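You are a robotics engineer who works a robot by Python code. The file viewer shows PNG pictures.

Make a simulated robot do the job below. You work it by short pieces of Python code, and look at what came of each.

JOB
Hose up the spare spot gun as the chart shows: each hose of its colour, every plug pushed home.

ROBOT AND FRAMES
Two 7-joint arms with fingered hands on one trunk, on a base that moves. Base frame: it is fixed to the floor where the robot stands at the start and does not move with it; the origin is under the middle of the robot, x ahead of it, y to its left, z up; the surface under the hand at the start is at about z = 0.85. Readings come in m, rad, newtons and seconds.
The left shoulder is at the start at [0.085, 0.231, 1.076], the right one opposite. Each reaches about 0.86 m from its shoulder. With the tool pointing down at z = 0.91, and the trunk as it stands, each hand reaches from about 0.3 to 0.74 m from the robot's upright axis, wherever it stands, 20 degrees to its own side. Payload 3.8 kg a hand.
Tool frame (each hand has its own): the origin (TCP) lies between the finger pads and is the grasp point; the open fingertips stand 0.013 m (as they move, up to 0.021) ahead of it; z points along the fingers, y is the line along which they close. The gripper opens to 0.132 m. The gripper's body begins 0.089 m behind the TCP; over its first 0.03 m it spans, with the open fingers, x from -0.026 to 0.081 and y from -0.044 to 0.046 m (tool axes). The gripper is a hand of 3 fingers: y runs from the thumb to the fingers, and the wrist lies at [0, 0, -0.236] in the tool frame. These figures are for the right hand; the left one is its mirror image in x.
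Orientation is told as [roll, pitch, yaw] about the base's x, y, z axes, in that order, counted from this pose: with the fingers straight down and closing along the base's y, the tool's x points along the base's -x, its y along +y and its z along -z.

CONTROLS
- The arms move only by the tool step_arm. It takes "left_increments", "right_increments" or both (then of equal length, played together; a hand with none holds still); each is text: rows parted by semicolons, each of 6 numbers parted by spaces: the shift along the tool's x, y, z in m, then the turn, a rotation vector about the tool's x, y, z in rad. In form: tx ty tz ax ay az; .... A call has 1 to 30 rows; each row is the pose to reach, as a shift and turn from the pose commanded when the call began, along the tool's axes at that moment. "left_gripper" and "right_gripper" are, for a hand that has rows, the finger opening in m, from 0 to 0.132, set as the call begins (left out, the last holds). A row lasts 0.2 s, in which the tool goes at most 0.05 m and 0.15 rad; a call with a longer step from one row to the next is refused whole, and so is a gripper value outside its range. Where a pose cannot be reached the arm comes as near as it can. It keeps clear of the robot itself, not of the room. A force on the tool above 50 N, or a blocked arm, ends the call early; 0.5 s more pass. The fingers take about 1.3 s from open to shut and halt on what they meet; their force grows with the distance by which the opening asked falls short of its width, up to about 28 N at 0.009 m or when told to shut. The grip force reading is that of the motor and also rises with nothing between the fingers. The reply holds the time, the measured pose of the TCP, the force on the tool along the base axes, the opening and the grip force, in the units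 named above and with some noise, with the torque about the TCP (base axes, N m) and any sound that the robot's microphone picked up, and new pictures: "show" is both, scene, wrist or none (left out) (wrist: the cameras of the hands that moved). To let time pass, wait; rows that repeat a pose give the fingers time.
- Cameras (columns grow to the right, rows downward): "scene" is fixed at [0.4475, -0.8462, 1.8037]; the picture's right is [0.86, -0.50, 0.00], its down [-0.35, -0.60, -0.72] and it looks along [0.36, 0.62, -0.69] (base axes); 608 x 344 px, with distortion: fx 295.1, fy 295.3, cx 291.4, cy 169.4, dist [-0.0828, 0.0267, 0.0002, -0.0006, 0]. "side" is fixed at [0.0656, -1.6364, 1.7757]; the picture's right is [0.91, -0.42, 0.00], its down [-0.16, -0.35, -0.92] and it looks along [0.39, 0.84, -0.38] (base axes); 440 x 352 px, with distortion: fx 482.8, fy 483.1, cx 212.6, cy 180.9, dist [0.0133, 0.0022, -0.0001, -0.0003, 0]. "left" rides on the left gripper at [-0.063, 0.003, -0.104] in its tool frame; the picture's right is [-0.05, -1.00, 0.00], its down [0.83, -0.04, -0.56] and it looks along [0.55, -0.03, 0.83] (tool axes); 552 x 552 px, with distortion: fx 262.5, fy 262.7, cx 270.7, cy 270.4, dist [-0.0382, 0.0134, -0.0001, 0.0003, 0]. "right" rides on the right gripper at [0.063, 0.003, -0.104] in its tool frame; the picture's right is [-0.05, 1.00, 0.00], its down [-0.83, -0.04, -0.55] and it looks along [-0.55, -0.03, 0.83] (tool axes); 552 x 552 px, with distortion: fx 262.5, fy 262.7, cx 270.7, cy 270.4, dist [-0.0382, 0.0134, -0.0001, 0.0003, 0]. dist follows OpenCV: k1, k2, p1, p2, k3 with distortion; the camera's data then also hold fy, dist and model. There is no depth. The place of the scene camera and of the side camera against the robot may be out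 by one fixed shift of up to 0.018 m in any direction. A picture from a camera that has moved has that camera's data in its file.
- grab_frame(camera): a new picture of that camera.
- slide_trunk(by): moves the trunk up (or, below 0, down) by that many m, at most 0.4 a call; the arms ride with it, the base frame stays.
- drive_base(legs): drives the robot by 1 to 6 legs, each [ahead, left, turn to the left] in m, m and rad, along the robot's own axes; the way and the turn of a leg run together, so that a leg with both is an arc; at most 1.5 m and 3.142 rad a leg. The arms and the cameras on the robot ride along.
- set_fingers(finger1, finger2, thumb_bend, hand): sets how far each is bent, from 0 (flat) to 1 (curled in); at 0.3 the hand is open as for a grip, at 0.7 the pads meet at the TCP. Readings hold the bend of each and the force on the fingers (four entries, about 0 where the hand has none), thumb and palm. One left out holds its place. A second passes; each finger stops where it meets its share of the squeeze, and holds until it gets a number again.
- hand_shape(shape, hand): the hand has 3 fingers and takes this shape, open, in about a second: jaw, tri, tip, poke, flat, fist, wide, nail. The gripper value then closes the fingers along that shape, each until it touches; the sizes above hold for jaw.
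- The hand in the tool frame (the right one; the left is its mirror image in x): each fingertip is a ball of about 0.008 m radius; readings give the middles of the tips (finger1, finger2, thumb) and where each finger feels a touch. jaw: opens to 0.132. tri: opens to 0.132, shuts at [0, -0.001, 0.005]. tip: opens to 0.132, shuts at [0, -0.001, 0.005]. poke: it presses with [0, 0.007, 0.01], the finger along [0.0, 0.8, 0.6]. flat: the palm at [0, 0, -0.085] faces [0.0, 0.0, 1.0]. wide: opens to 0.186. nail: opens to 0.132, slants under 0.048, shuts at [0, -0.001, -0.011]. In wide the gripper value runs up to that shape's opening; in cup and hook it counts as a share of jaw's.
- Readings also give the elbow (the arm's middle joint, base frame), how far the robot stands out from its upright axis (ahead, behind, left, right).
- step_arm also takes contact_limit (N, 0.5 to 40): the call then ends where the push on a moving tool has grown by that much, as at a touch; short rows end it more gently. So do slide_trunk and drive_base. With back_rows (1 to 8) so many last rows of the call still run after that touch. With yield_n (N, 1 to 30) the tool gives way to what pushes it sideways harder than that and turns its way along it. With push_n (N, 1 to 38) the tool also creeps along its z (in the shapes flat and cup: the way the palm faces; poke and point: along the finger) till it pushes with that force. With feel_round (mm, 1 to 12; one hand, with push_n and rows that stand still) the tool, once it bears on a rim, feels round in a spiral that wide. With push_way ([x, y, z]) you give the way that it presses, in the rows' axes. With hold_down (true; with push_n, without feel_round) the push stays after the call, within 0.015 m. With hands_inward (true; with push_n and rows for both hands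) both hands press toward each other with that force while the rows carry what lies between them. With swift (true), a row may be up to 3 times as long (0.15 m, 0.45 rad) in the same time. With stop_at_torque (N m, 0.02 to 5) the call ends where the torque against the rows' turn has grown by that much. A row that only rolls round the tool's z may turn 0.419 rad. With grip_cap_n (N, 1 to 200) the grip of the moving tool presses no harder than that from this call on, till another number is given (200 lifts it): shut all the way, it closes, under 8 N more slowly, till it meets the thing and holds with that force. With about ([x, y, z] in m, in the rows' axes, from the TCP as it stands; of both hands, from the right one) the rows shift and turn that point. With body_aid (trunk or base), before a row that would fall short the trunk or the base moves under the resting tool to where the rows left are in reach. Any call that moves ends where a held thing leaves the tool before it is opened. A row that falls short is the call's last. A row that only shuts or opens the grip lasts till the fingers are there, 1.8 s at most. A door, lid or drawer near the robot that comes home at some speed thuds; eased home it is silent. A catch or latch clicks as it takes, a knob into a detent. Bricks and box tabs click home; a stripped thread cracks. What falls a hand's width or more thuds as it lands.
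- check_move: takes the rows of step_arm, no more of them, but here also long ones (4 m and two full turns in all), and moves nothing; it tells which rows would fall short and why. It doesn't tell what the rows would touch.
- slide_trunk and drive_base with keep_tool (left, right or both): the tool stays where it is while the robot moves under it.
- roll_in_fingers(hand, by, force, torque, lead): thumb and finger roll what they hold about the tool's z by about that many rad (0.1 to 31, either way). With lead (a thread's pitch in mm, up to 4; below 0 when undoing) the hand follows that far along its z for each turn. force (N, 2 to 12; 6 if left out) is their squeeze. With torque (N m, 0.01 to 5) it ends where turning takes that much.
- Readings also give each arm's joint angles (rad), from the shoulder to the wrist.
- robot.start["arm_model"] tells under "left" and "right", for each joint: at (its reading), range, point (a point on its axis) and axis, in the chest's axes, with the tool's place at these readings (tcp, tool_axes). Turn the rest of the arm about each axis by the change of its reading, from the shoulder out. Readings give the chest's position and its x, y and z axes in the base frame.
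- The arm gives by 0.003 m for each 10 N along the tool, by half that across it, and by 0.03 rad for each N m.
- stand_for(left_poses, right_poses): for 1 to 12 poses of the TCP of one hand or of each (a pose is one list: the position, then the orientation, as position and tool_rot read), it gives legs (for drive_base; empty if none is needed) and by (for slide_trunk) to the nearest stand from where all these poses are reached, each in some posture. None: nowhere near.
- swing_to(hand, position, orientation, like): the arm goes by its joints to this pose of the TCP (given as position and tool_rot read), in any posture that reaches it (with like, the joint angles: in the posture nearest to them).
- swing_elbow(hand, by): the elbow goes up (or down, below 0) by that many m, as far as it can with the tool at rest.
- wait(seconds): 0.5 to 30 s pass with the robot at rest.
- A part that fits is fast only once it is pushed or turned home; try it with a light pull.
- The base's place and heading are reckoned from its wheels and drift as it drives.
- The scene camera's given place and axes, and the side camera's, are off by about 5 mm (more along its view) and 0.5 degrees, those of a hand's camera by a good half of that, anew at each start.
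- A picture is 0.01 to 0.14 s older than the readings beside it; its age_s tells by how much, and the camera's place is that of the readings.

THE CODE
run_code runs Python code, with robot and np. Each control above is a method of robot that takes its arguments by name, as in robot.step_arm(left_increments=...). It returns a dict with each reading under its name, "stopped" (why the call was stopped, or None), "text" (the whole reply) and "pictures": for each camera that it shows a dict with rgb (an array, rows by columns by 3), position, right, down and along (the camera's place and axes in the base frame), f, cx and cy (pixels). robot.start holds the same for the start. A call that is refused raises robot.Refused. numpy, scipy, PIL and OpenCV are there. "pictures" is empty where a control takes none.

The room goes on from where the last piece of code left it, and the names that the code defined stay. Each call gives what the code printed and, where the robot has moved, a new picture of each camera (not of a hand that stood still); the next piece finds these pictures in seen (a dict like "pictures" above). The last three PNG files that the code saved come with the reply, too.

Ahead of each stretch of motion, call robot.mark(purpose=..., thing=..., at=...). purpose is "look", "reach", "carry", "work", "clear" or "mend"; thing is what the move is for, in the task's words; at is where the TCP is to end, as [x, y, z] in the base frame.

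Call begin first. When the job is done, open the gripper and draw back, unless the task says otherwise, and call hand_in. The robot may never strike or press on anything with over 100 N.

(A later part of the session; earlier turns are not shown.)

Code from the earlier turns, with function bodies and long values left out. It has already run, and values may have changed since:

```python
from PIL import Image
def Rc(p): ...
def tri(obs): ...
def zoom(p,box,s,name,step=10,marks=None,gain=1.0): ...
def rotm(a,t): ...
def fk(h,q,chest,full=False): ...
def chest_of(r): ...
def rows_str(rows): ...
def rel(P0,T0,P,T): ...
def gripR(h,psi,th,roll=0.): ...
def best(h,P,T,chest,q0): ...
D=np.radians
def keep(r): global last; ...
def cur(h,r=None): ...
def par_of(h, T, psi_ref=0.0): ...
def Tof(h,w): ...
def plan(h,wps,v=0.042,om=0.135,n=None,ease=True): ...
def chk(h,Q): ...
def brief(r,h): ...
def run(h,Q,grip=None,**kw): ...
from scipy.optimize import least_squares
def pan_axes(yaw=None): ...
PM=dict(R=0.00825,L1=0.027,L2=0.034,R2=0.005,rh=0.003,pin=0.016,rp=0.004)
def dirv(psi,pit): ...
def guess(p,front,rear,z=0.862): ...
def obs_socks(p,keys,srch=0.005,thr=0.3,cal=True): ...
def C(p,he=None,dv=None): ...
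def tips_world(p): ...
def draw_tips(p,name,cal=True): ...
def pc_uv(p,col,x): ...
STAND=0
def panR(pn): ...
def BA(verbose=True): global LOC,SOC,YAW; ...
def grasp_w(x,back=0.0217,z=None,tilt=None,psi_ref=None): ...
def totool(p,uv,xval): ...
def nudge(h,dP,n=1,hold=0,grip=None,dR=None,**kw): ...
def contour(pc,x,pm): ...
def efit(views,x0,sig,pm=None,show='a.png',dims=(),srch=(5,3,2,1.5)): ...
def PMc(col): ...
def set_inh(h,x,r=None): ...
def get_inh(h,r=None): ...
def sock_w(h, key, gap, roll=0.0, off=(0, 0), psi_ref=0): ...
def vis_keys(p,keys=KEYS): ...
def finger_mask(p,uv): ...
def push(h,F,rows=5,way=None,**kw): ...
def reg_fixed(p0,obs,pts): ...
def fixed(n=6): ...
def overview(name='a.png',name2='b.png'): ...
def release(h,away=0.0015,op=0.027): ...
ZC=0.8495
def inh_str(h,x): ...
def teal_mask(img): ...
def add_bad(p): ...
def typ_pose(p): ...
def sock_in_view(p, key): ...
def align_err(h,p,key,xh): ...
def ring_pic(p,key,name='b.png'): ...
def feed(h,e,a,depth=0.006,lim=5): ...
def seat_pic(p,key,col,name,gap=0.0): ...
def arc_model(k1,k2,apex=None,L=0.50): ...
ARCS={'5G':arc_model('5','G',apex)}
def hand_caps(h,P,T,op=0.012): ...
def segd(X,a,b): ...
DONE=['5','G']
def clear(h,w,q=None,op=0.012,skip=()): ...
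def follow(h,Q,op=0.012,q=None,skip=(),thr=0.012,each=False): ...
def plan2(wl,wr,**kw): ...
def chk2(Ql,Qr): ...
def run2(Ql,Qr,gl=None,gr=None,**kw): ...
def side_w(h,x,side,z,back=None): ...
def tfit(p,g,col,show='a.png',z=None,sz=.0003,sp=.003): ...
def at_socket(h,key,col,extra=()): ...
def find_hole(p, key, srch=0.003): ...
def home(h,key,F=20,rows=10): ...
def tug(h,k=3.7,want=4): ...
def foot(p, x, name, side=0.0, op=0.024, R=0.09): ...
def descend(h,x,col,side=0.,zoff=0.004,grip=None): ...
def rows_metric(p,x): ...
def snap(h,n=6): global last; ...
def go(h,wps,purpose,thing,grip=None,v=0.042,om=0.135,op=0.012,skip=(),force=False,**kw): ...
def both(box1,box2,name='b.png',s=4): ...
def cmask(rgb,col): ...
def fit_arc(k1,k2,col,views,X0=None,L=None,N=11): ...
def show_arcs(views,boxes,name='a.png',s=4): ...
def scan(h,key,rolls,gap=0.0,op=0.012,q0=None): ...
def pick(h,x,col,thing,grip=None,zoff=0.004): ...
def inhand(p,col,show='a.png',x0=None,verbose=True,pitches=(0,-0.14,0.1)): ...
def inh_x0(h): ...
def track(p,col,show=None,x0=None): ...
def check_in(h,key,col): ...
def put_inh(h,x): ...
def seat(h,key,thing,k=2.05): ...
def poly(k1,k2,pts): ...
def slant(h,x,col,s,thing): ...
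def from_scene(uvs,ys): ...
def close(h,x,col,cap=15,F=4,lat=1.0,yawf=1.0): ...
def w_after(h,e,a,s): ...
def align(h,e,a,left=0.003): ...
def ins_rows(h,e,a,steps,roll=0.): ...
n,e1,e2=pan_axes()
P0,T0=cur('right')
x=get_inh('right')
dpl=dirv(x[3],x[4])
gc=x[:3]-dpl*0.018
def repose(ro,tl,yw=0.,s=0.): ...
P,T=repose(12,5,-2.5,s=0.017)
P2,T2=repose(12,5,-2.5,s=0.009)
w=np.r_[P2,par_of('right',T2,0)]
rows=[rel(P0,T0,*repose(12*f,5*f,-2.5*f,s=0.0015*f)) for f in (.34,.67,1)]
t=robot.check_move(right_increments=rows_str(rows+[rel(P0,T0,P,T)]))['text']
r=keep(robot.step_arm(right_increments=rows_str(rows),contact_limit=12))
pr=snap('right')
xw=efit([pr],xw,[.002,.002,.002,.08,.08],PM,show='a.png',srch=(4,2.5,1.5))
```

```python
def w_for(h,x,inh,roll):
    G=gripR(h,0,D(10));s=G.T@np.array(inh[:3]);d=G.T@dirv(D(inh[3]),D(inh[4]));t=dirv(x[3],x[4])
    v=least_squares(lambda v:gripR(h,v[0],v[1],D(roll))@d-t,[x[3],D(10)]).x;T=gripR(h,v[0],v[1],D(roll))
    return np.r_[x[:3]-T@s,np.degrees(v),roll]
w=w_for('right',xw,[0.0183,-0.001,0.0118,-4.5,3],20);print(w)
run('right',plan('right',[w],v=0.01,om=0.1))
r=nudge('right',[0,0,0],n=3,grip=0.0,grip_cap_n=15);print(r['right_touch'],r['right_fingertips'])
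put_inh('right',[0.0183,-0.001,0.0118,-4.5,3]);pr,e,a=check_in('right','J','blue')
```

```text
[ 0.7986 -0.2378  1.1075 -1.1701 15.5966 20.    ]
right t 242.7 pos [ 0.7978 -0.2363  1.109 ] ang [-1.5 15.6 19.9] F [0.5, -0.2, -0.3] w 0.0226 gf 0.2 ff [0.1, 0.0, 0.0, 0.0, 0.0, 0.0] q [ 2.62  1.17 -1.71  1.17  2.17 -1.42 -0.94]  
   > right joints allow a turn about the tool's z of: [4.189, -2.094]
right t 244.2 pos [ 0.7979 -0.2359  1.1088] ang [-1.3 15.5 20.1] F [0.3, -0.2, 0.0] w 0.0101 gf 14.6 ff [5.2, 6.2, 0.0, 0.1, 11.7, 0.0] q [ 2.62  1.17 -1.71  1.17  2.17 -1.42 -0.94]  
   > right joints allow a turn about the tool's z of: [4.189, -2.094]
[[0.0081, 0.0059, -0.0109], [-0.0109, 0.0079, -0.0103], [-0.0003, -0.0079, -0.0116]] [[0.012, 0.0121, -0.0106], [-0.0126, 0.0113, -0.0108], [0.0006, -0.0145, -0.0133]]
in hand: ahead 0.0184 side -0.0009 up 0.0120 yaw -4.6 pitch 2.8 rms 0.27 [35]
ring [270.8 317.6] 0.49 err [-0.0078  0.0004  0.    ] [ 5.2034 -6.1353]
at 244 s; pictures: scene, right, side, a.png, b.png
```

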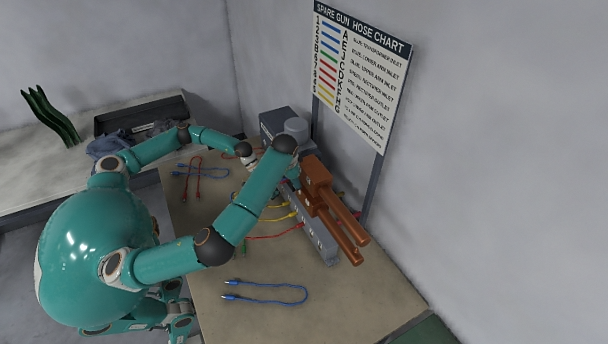

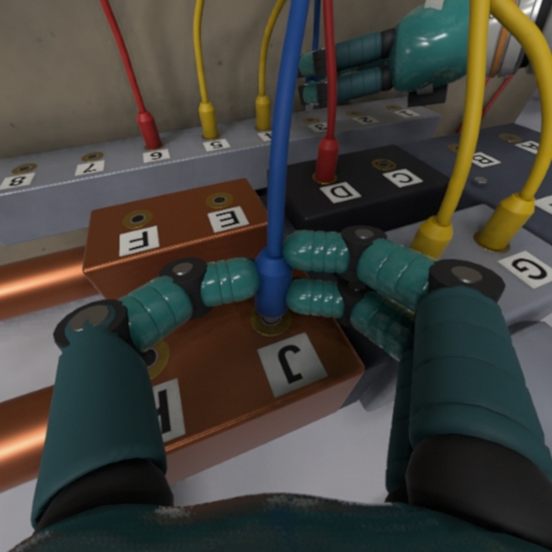

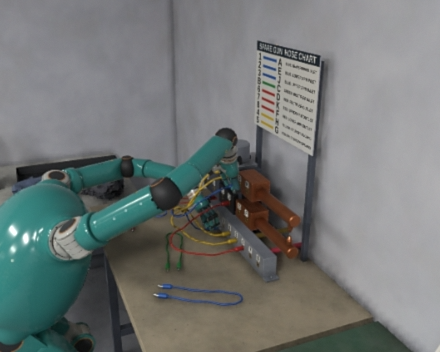

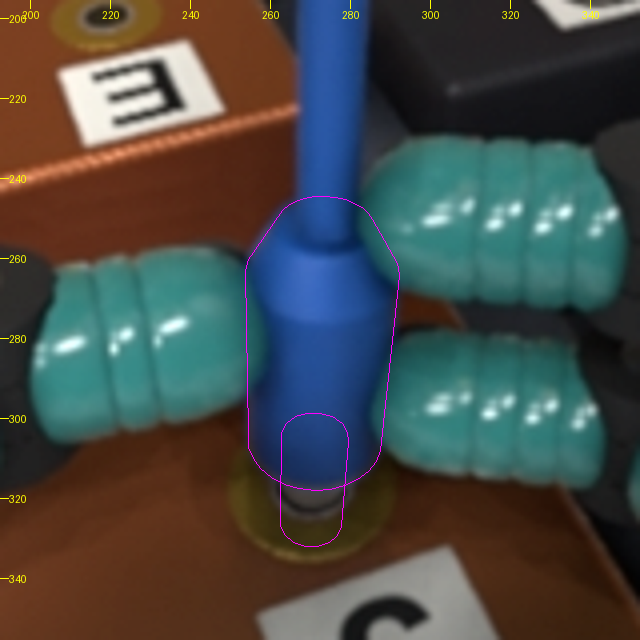

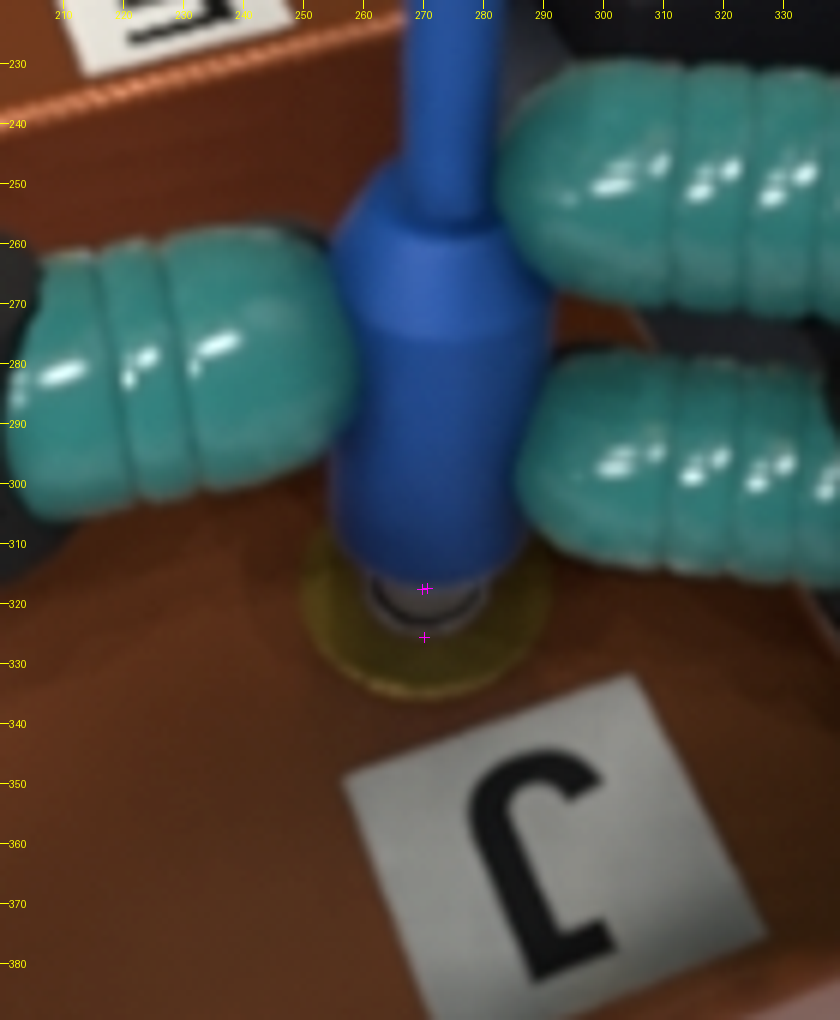

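```python
robot.mark(purpose='work',thing='blue hose plug into socket J',at=[0.806,-0.237,1.112])
align('right',e,a*0.9,left=e[0]-0.001)
ok=seat('right','J','blue',k=2.3);print(ok)
```

```text
right t 245.0 pos [ 0.7972 -0.2378  1.1102] ang [ 1.3  9.7 20.2] F [-2.5, 0.3, -1.1] w 0.0096 gf 14.8 ff [5.5, 5.8, 0.0, 0.0, 11.7, 0.0] q [ 2.58  1.08 -1.68  0.97  2.24 -1.58 -1.08]  
   > right joints allow a turn about the tool's z of: [4.363, -1.92]
right t 247.3 pos [ 0.8071 -0.2395  1.1123] ang [ 1.5  9.5 20.1] F [-18.3, -0.3, -2.0] w 0.0095 gf 15.3 ff [8.0, 5.5, 0.0, 0.0, 13.4, 0.0] q [ 2.56  1.03 -1.67  0.87  2.23 -1.61 -1.12]  
   > right joints allow a turn about the tool's z of: [4.363, -1.92]
   > heard: snap
[-10.93, 0.46, -1.71] [0.0, -0.18, -0.07] [[0.0099, 0.0071, -0.01], [-0.0114, 0.0065, -0.0098], [-0.0008, -0.0086, -0.0107]]
right t 248.1 pos [ 0.8054 -0.2382  1.1107] ang [ 1.3 10.  20.1] F [3.3, 0.3, -0.8] w 0.0095 gf 15.1 ff [4.9, 6.2, 0.1, 0.0, 12.0, 0.0] q [ 2.57  1.05 -1.67  0.92  2.23 -1.59 -1.1 ]  
   > right joints allow a turn about the tool's z of: [4.363, -1.92]
pull 3.3 N
True
at 248 s; pictures: scene, right, side, b.png
```

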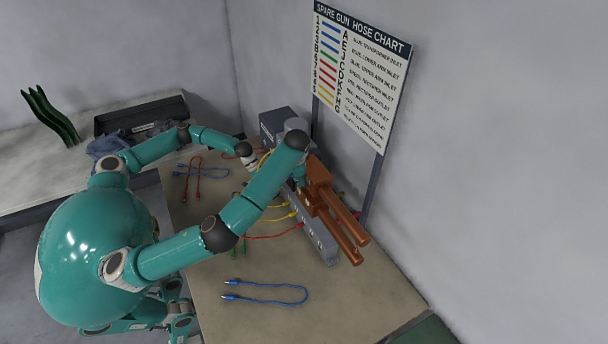

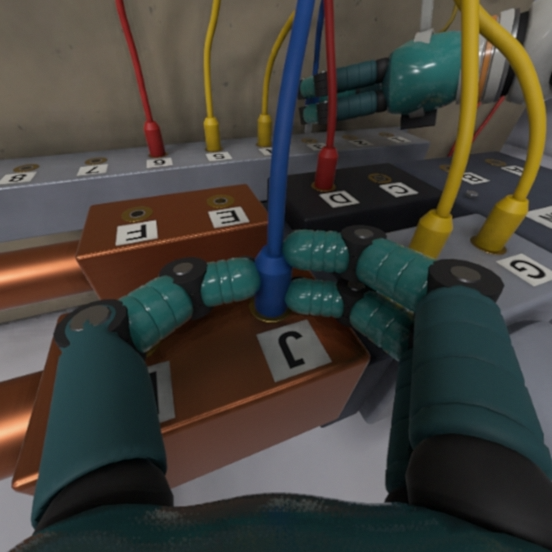

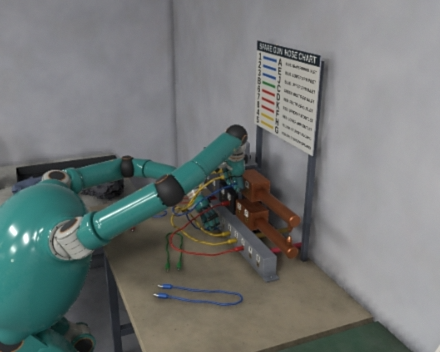

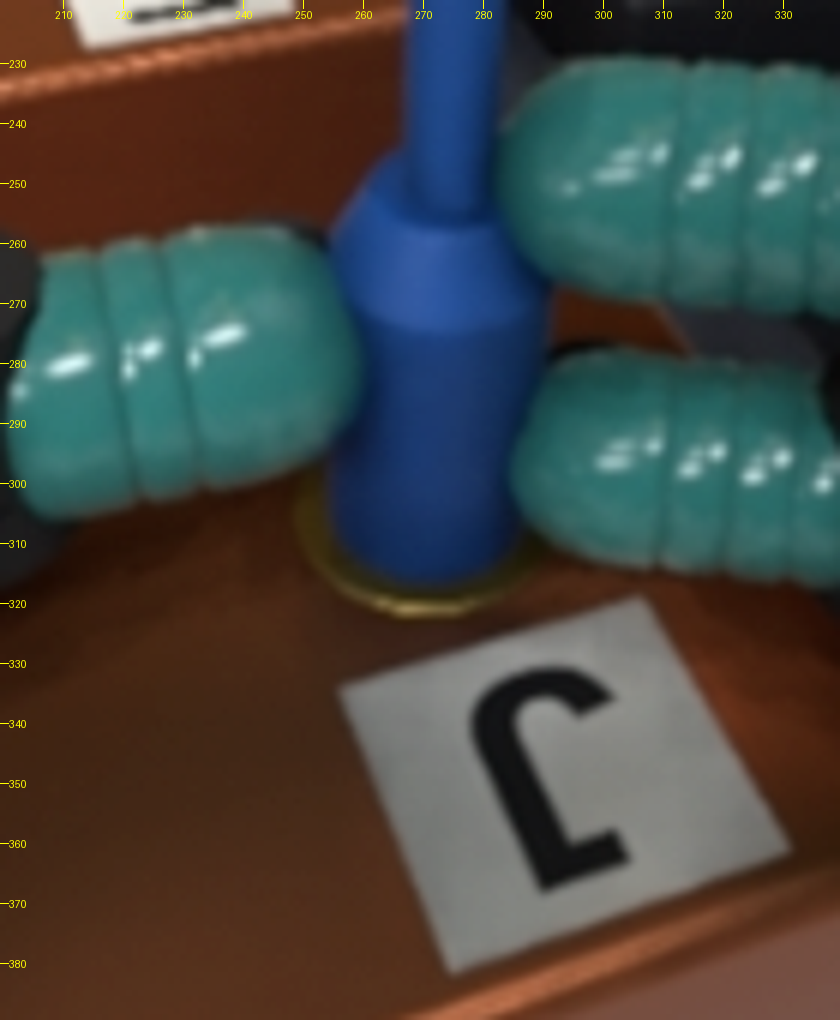

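```python
robot.mark(purpose='clear',thing='blue hose plug in J',at=[0.805,-0.238,1.111])
release('right',away=0.0,op=0.024);DONE.append('J')
pl=snap('left');pl['stand']=STAND;xh=track(pl,'blue','c.png');obs_socks(pl,['7','8'],srch=0.003,thr=0.12);uv,c_=find_hole(pl,'3');pl['soc']['3']=uv
e,a=align_err('left',pl,'3',xh);print(uv,c_,e,a,efit.rms)
if efit.rms<0.35 and np.abs(e[1:]).max()<0.005 and np.abs(a).max()<5:
    robot.mark(purpose='work',thing='blue hose plug into socket 3',at=[0.815,-0.11,0.88])
    feed('left',e,a,depth=0.0085);pl,e,a=check_in('left','3','blue')
```

```text
right t 249.3 pos [ 0.8036 -0.2388  1.112 ] ang [ 1.3  9.8 20.1] F [0.2, 0.2, 0.6] w 0.0238 gf 0.0 ff [0.0, 0.0, 0.0, 0.0, 0.0, 0.1] q [ 2.57  1.05 -1.67  0.92  2.23 -1.6  -1.1 ]  
   > right joints allow a turn about the tool's z of: [4.363, -1.92]
in hand: ahead 0.0174 side 0.0025 up 0.0081 yaw 2.1 pitch -7.7 rms 0.30 [34]
7 [-0.7  0.2] 0.24 x | 8 [-0.4  0.3] 0.11  | 
[278.4833 329.8401] 0.027996785389106386 [ 0.0105  0.0037 -0.001 ] [0.1503 2.6977] 0.3012033207942493
left t 251.4 pos [ 0.8065 -0.1091  0.8779] ang [ -6.   19.2 -39. ] F [1.6, -0.2, 0.3] w 0.0084 gf 15.6 ff [8.3, 4.6, 0.1, 0.0, 12.6, 0.0] q [ 1.93  0.8  -1.24  1.4  -1.46  0.86  2.55] STOP stopped in row 6 (left hand): the force on the tool changed by as much as was asked; the commanded pose now lies on the row's line, as far along as the tool got
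   > left joints allow a turn about the tool's z of: [5.411, -0.524]
   > stopped in row 6 (left hand): the force on the tool changed by as much as was asked; the commanded pose now lies on the row's line, as far along as the tool got
in hand: ahead 0.0179 side 0.0028 up 0.0083 yaw 2.8 pitch -7.3 rms 0.27 [36]
ring [274.1 311.1] 0.11 err [-0.0069 -0.0005 -0.    ] [-0.6677  0.2821]
at 251 s; pictures: scene, right, left, side, c.png, a.png, b.png
```

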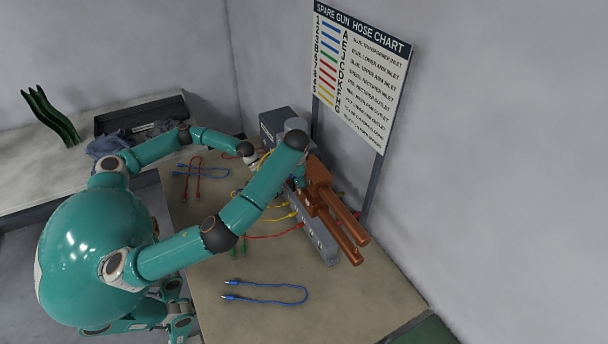

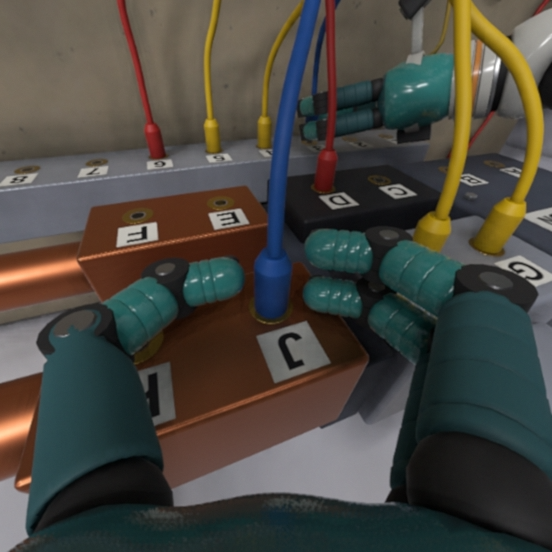

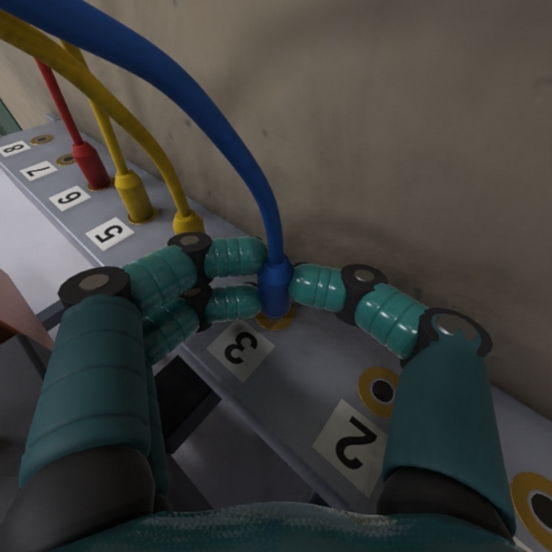

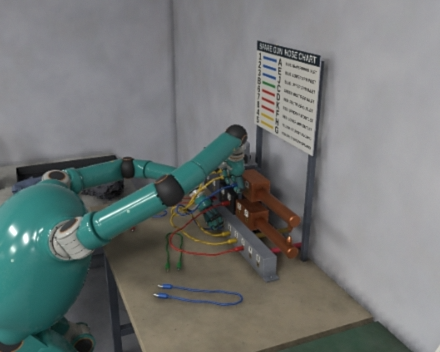

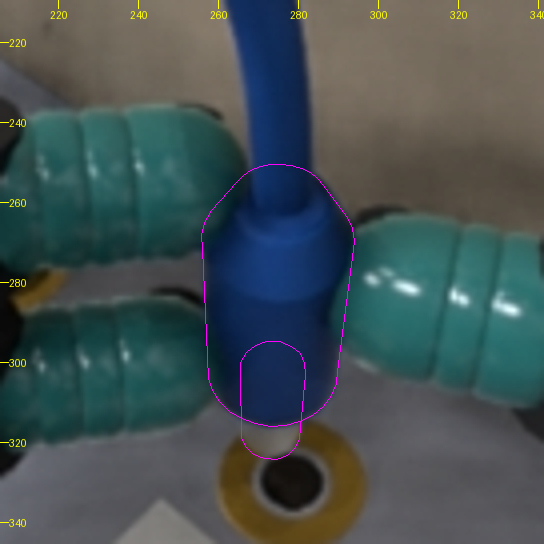

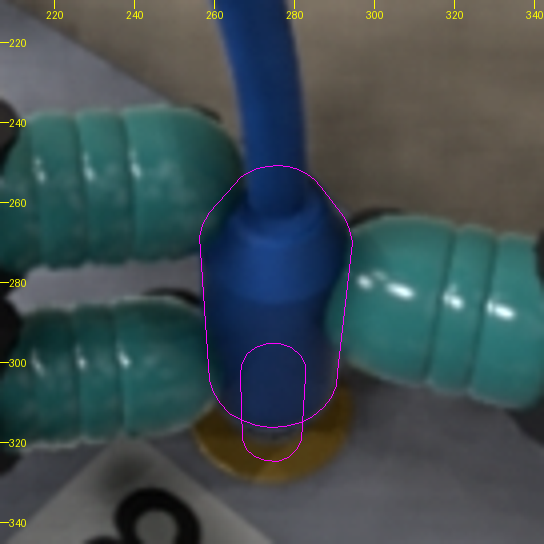

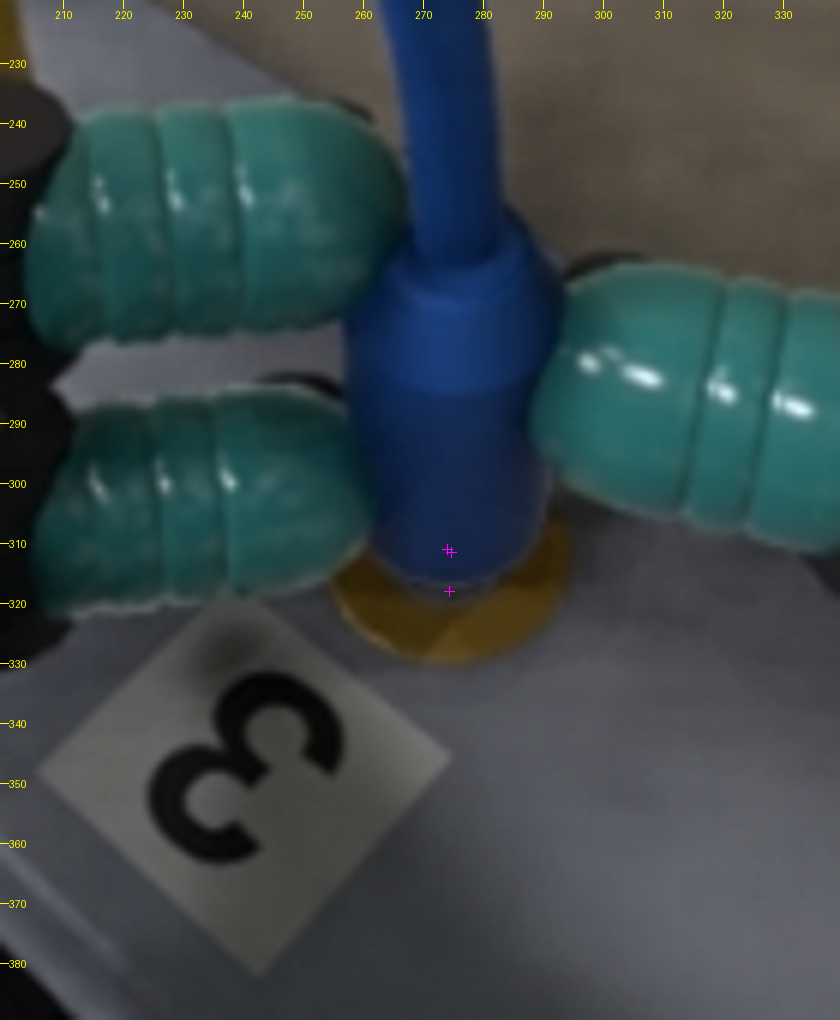

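```python
ok=seat('left','3','blue',k=2.0);print(ok)
if ok:
    robot.mark(purpose='clear',thing='blue hose plug in 3',at=[0.815,-0.11,0.878])
    release('left',away=0.0,op=0.024);DONE.append('3');pl=snap('left');zoom(pl,(200,220,340,390),6,'b.png',gain=1.4)
    _=both((200,100,340,260),(110,110,260,270),'c.png',s=6)
```

```text
left t 253.6 pos [ 0.8152 -0.1108  0.8786] ang [ -6.2  19.  -39. ] F [-18.2, 3.6, 1.0] w 0.0091 gf 15.4 ff [12.1, 5.9, 0.0, 0.0, 17.0, 0.0] q [ 1.93  0.77 -1.23  1.32 -1.42  0.88  2.49]  
   > left joints allow a turn about the tool's z of: [5.411, -0.524]
   > heard: snap
[-12.58, 2.02, 0.59] [-0.01, -0.11, 0.1] [[-0.0084, 0.0058, -0.0106], [0.0119, 0.0061, -0.0077], [0.0003, -0.008, -0.0109]]
left t 254.7 pos [ 0.815  -0.1087  0.879 ] ang [ -6.2  19.3 -39. ] F [1.6, -1.4, 1.4] w 0.0087 gf 15.3 ff [7.2, 5.1, 0.0, 0.1, 9.9, 0.0] q [ 1.93  0.78 -1.23  1.35 -1.44  0.87  2.51]  
   > left joints allow a turn about the tool's z of: [5.411, -0.524]
pull 1.7 N
False
at 255 s; pictures: scene, left, side, b.png
```

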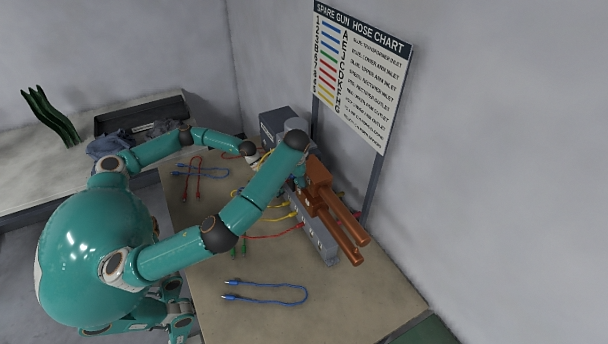

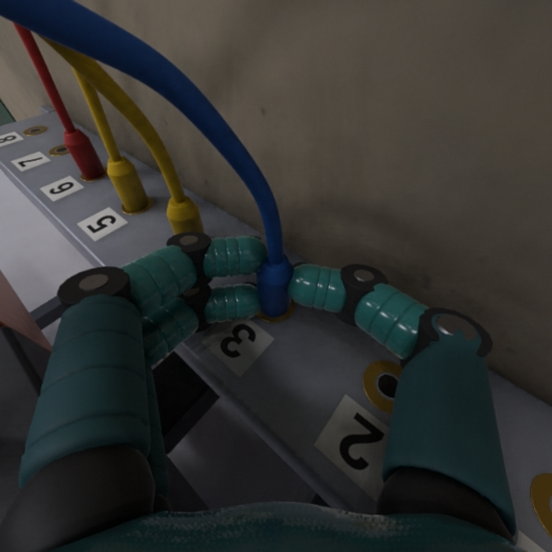

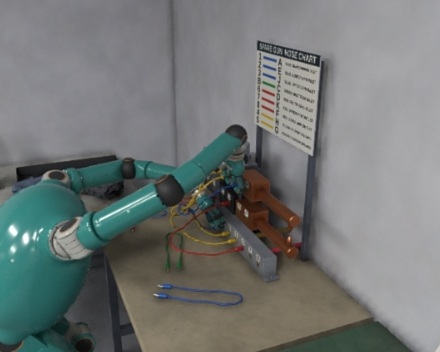

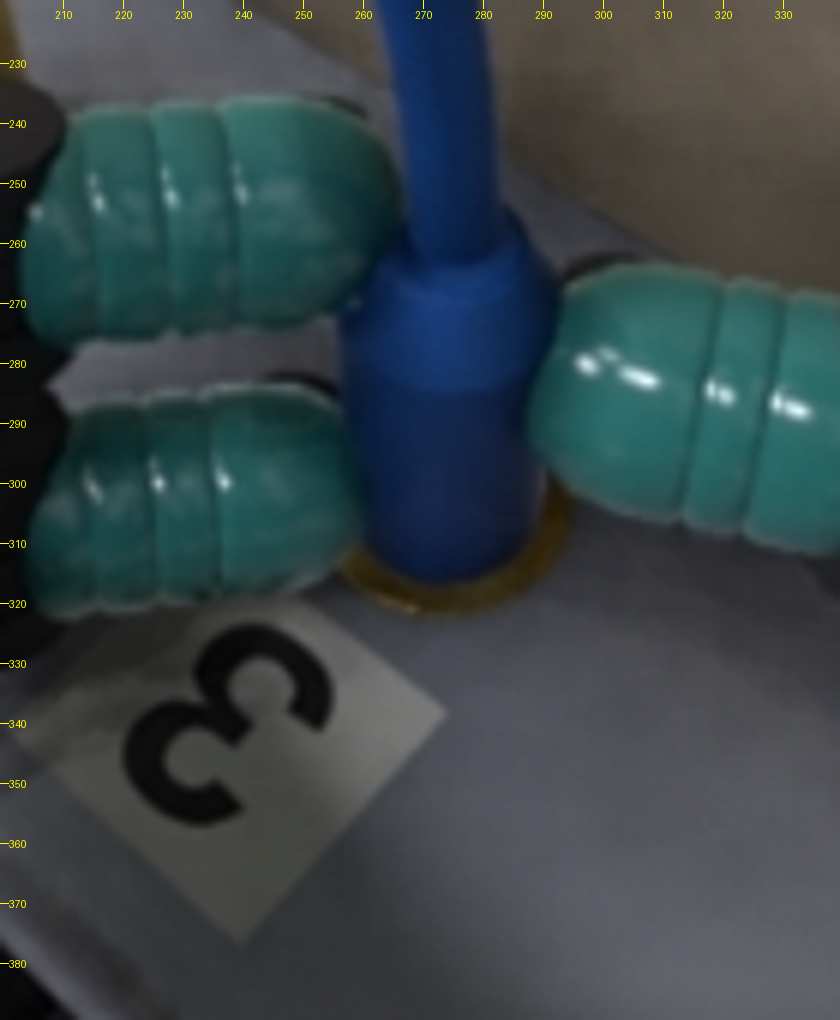

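```python
n=pan_axes()[0];r=nudge('left',-n*0.0013,n=1,hold=1);F2=np.array(r['left_wrist_force'])@n;print(F2)
def seat(h,key,thing,k=None):
    k=k or {'left':1.85,'right':2.2}[h]
    r=push(h,20,10);print(r[h+'_mean force'],r[h+'_wrist_torque'],r.get(h+'_touch'))
    if 'snap' not in str(r.get('heard')):
        print('NO SNAP');p=snap(h);zoom(p,(200,220,340,390),6,'b.png',gain=1.4);return False
    n=pan_axes()[0];F=-np.array(r[h+'_wrist_force'])@n
    r=nudge(h,-n*(F+4)/k*1e-3,n=2,hold=1);F2=np.array(r[h+'_wrist_force'])@n;print('pull %.1f N'%F2)
    if F2<2.5:
        r=nudge(h,-n*(4.2-F2)/2.6*1e-3,n=1,hold=1);F2=np.array(r[h+'_wrist_force'])@n;print('pull %.1f N'%F2)
    if F2>2.5:
        robot.mark(purpose='clear',thing=thing+' hose plug in '+key,at=[float(v) for v in r[h+'_position']])
        release(h,away=0.0,op=0.024);DONE.append(key)
    p=snap(h);zoom(p,(200,220,340,390),6,'b.png',gain=1.4);return F2>2.5
if F2>2.5:
    robot.mark(purpose='clear',thing='blue hose plug in 3',at=[0.815,-0.11,0.878])
    release('left',away=0.0,op=0.024);DONE.append('3');pl=snap('left');zoom(pl,(200,220,340,390),6,'b.png',gain=1.4)
    a_,b_=both((200,100,340,260),(110,110,260,270),'c.png',s=6)
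```

```text
left t 255.3 pos [ 0.8147 -0.1086  0.879 ] ang [ -6.2  19.3 -39. ] F [4.9, -2.0, 1.6] w 0.0083 gf 15.5 ff [7.6, 6.5, 0.1, 0.0, 11.8, 0.1] q [ 1.93  0.78 -1.23  1.35 -1.44  0.87  2.52]  
   > left joints allow a turn about the tool's z of: [5.411, -0.524]
5.008669771964772
left t 257.6 pos [ 0.8149 -0.1088  0.879 ] ang [ -6.1  19.2 -39. ] F [1.1, 1.3, -0.4] w 0.0241 gf 0.0 ff [0.1, 0.0, 0.0, 0.0, 0.1, 0.0] q [ 1.93  0.78 -1.23  1.35 -1.44  0.87  2.51]  
   > left joints allow a turn about the tool's z of: [5.411, -0.524]
at 258 s; pictures: scene, left, side, b.png, c.png
```

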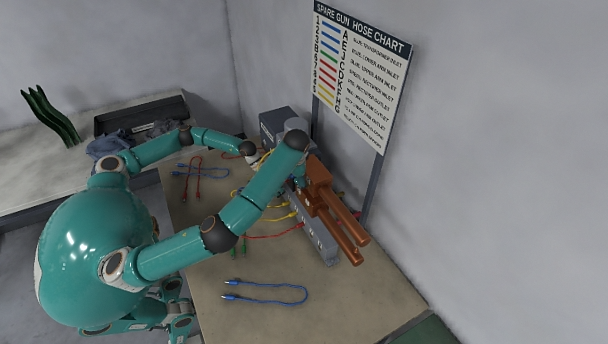

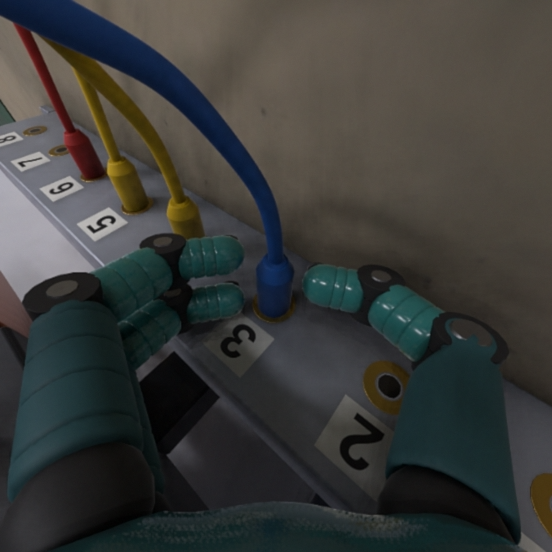

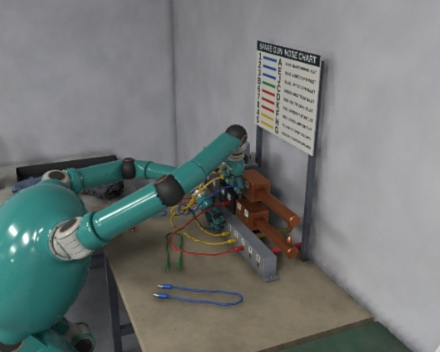

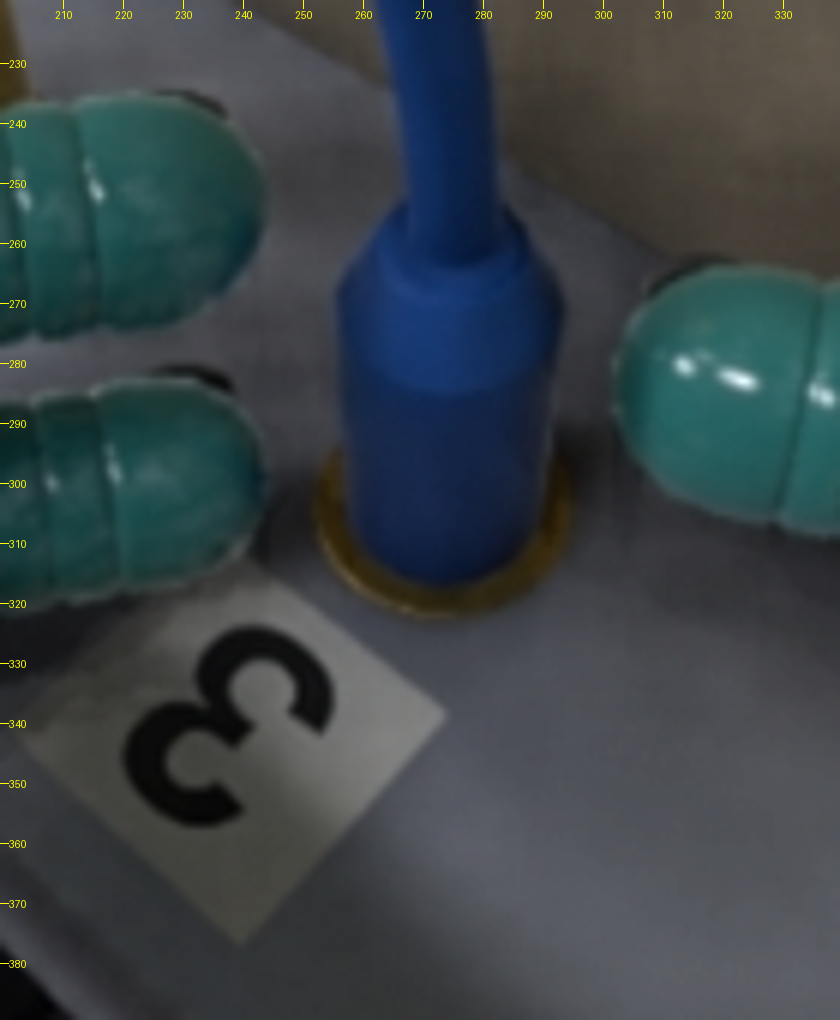

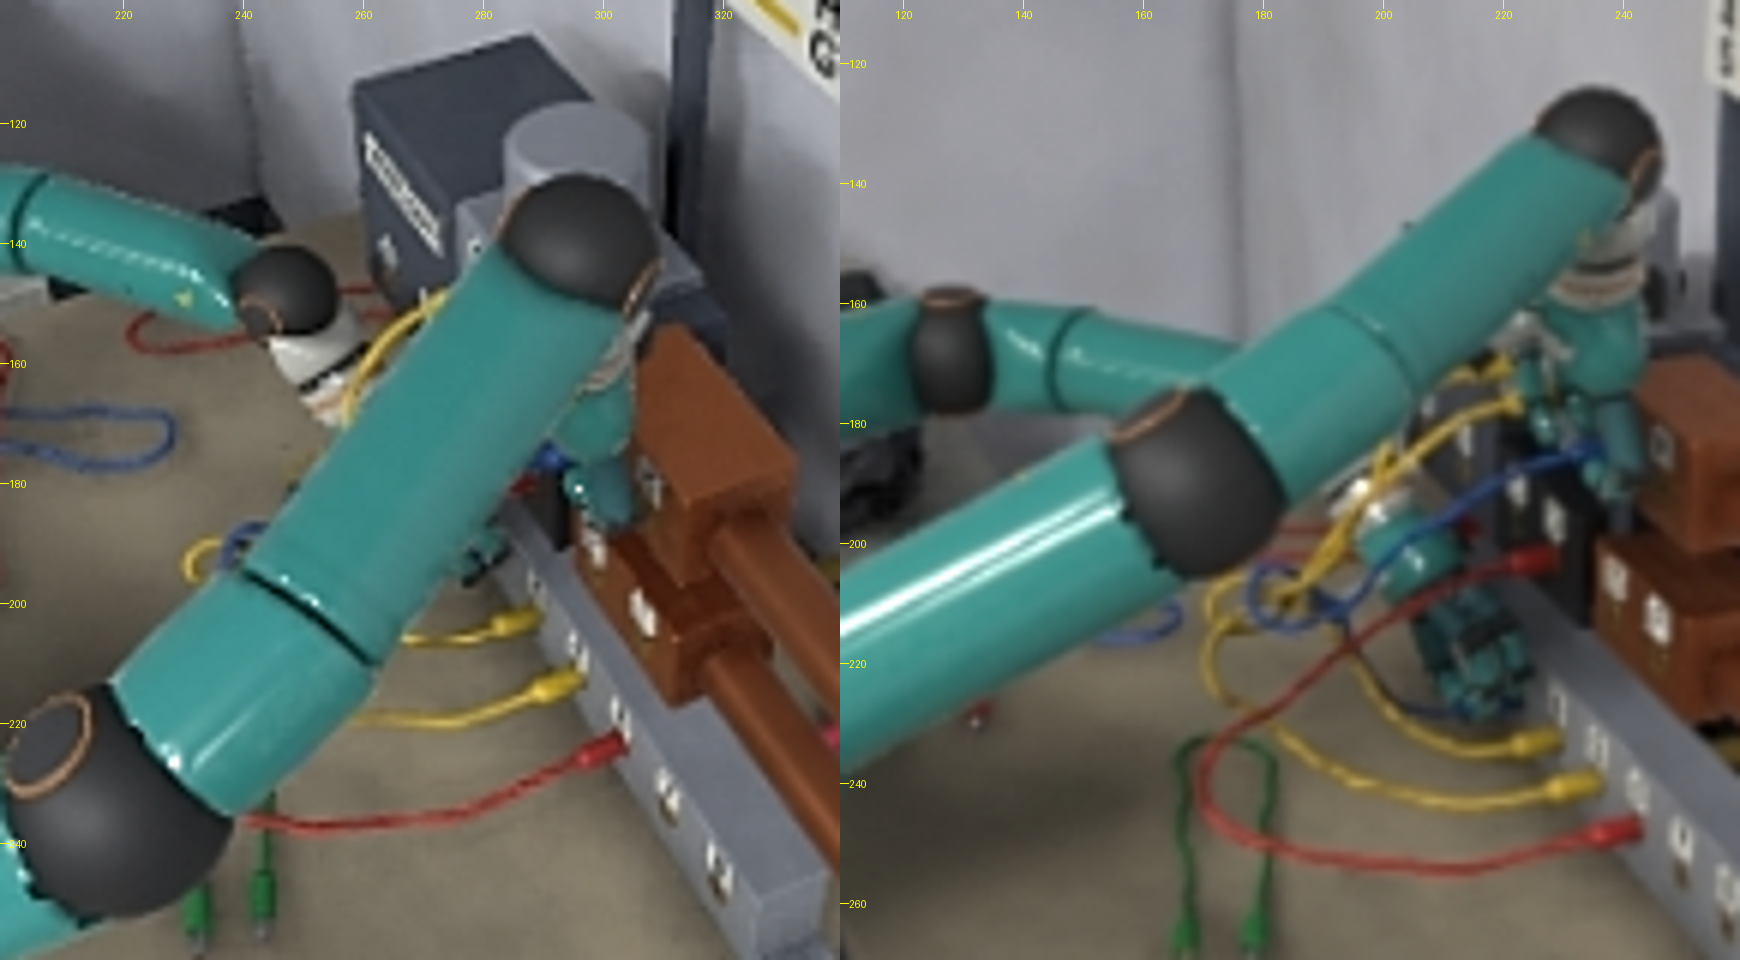

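```python
a_,b_=overview('a.png',None)
zoom(a_,(160,145,240,210),13,'b.png',step=5,gain=1.6)
print(fk('left',np.array(last['left_joint angles']),chest_of(last),True)[2].round(3))
g=guess(a_,(171,176.6),(178,176),0.86);print(g,np.degrees(g[3]))
w=grasp_w(g,back=0.017,z=ZC,psi_ref=-210);print(w)
print(best('left',w[:3],Tof('left',w),chest_of(last),np.array([1.84,1.31,-1.04,2.17,-1.29,1.53,-0.5])))
```

```text
[[0.222 0.124 1.037]
 [0.252 0.184 1.051]
 [0.342 0.218 1.049]
 [0.564 0.27  1.044]
 [0.641 0.207 1.046]
 [0.753 0.039 1.051]
 [0.768 0.004 1.011]]
[0.4421 0.259  0.86   2.7375 0.    ] 156.84603180181477
[   0.4577    0.2524    0.8495 -203.154    10.        0.    ]
(array([ 0.9229,  1.5801, -0.1816,  2.4627, -1.2979,  1.8271, -0.7916]), np.float64(3.0458046854989132e-05))
at 258 s; pictures: a.png, b.png
```

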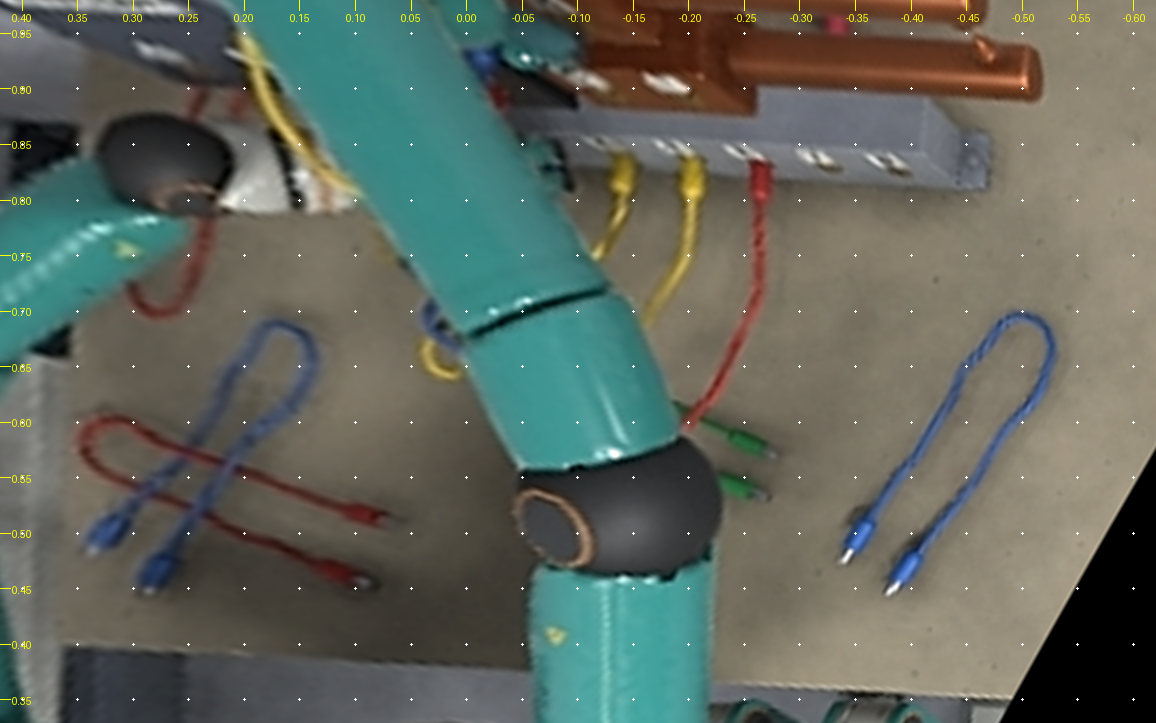

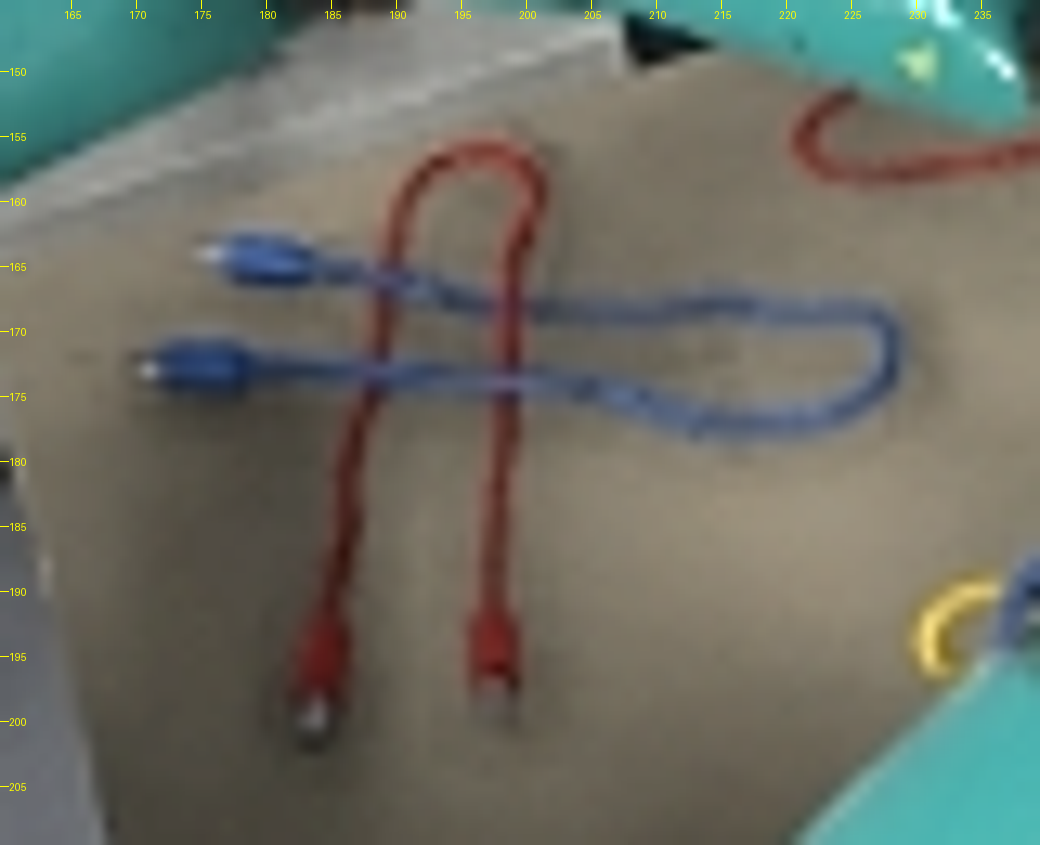

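```python
g=guess(a_,(172.3,173),(179,173),0.86);w=grasp_w(g,back=0.017,z=0.90,psi_ref=-210);print(w)
ARCS['3J']=poly('3','J',[[0.72,-0.11,0.92],[0.69,-0.09,0.975],[0.665,-0.06,1.0],[0.655,-0.11,0.99],[0.69,-0.17,1.02],[0.73,-0.22,1.09]])
wl=[[0.805,-0.087,0.900,-6,16,-39],[0.792,-0.025,0.916,-7,12,-37],[0.765,0.08,0.96,-22,10,-20],[0.67,0.18,0.98,-85,10,-3],[0.56,0.25,0.95,-160,10,0],w]
wr=[[0.795,-0.252,1.146,1,10,20],[0.72,-0.305,1.15,-10,10,14],[0.60,-0.32,1.10,-48,10,4],[0.52,-0.29,1.03,-90,10,0]]
Ql,Qr=plan2(wl,wr,v=0.042);q=follow('left',Ql,op=.024,thr=.015,skip=('3',));follow('right',Qr,op=.024,thr=.015,skip=('J',));print(len(Ql),chk2(Ql,Qr))
print(fk('left',q,chest_of(last),True)[2].round(3))
print(tri([(a_,(170,133)),(b_,(103,182))]))
```

```text
[   0.468     0.2715    0.9    -210.1917   10.        0.    ]
closest: {'panel': (0.008, 'tip', 0)} q [ 1.68  1.88 -0.92  2.42 -1.14  1.68 -1.08] ik err 0.0002
closest: {'3J': (0.01, 'tip', 0), 'panel': (0.003, 'tip', 0)} q [ 2.94  1.49 -1.85  2.19  2.18 -1.74  1.18] ik err 0.0000
32 left hand would fall short: row 26, 27, 28, 29, 30 (row 26: joint 2, 4 at its end (1 is at the shoulder); short by 0.007 m and 2.286 rad; another posture of the arm reaches the last pose; with body_aid the robot looks for a place from which the rows are in reach)
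left fingertips at the last pose, as now bent (base frame): [[0.487, 0.284, 0.907], [0.466, 0.295, 0.911], [0.456, 0.254, 0.91]]
right fingertips at the last pose, as now bent (base frame): [[0.542, -0.276, 1.039], [0.541, -0.299, 1.043], [0.5, -0.287, 1.042]]
[[0.222 0.124 1.037]
 [0.251 0.186 1.046]
 [0.263 0.278 1.072]
 [0.322 0.488 1.137]
 [0.396 0.422 1.143]
 [0.504 0.251 1.133]
 [0.495 0.256 1.079]]
(array([0.5177, 0.5864, 0.8714]), [array([-0.4, -0.1]), array([0.4, 0.2])])
at 258 s; pictures: scene, side
```

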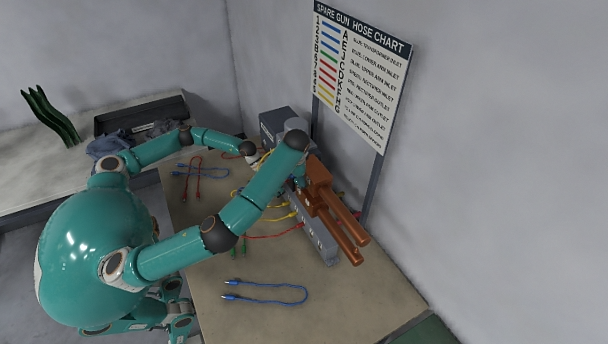

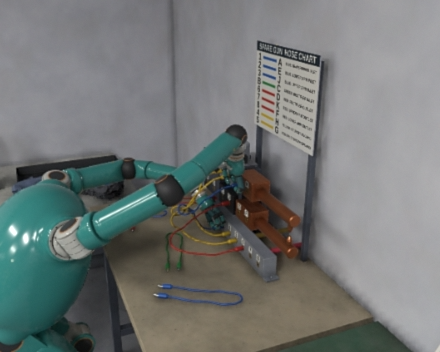

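```python
def rows_of(h,Q):
    P0,T0=cur(h);out=[];prev=np.zeros(3)
    for q in Q:
        r=np.array(rel(P0,T0,q[:3],Tof(h,q)));v=r[3:];nv=np.linalg.norm(v)
        if nv>1e-6:
            alt=v*(1-2*np.pi/nv)
            if np.linalg.norm(alt-prev)<np.linalg.norm(v-prev): r[3:]=alt
        prev=r[3:];out.append(r)
    return out
wr[0]=[0.792,-0.252,1.146,1,10,20]
Ql,Qr=plan2(wl,wr,v=0.045,om=0.145);print(len(Ql),chk2(Ql,Qr))
print(chk('left',np.vstack([Ql,[np.r_[w[:2],ZC-0.004,w[3:]]]])))
```

```text
30 every row is in reach
left fingertips at the last pose, as now bent (base frame): [[0.487, 0.284, 0.907], [0.466, 0.295, 0.911], [0.456, 0.254, 0.91]]
right fingertips at the last pose, as now bent (base frame): [[0.542, -0.276, 1.039], [0.541, -0.299, 1.043], [0.5, -0.287, 1.042]]
every row is in reach
left fingertips at the last pose, as now bent (base frame): [[0.487, 0.283, 0.853], [0.467, 0.295, 0.857], [0.456, 0.254, 0.856]]
at 258 s; pictures: scene, side
```

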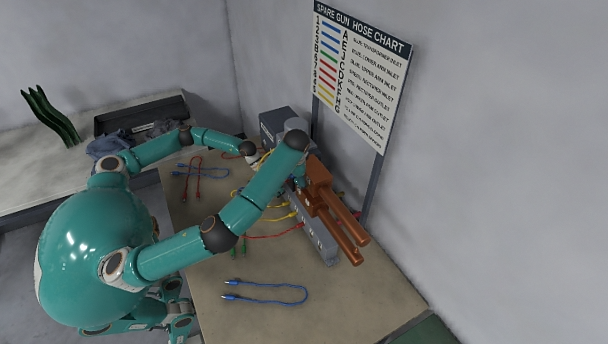

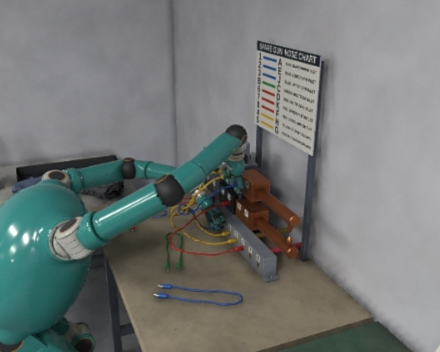

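```python
robot.mark(purpose='reach',thing='blue hose for 2-E, near plug',at=[float(v) for v in w[:3]])
try: run2(Ql,Qr)
except robot.Refused as ex:
    print(ex);Ql,Qr=plan2(wl,wr,v=0.042);run2(Ql,Qr)
pl=snap('left');Image.fromarray(np.clip(pl['rgb']*1.4,0,255).astype(np.uint8)).resize((1104,1104),Image.BICUBIC).save('a.png')
a_,b_=both((150,110,330,280),(110,130,290,290),'b.png',s=5)
```

```text
left t 264.0 pos [0.465  0.2726 0.8992] ang [-210.2    9.8   -0. ] F [0.7, -0.7, -0.6] w 0.0242 gf 0.0 ff [0.0, 0.0, 0.0, 0.1, 0.0, 0.1] q [ 1.66  1.9  -0.89  2.43 -1.14  1.66 -1.09]  
   > left joints allow a turn about the tool's z of: [1.92, -4.014]
   > right joints allow a turn about the tool's z of: [1.745, -4.363]
right t 264.0 pos [ 0.522  -0.2893  1.0303] ang [-90.2  10.    0.2] F [0.2, 0.4, -0.3] w 0.0238 gf 0.1 ff [0.0, 0.0, 0.0, 0.1, 0.0, 0.1] q [ 2.73  1.5  -1.6   2.19  2.16 -1.82  1.23]  
   > left joints allow a turn about the tool's z of: [1.92, -4.014]
   > right joints allow a turn about the tool's z of: [1.745, -4.363]
at 264 s; pictures: scene, right, left, side, a.png, b.png
```

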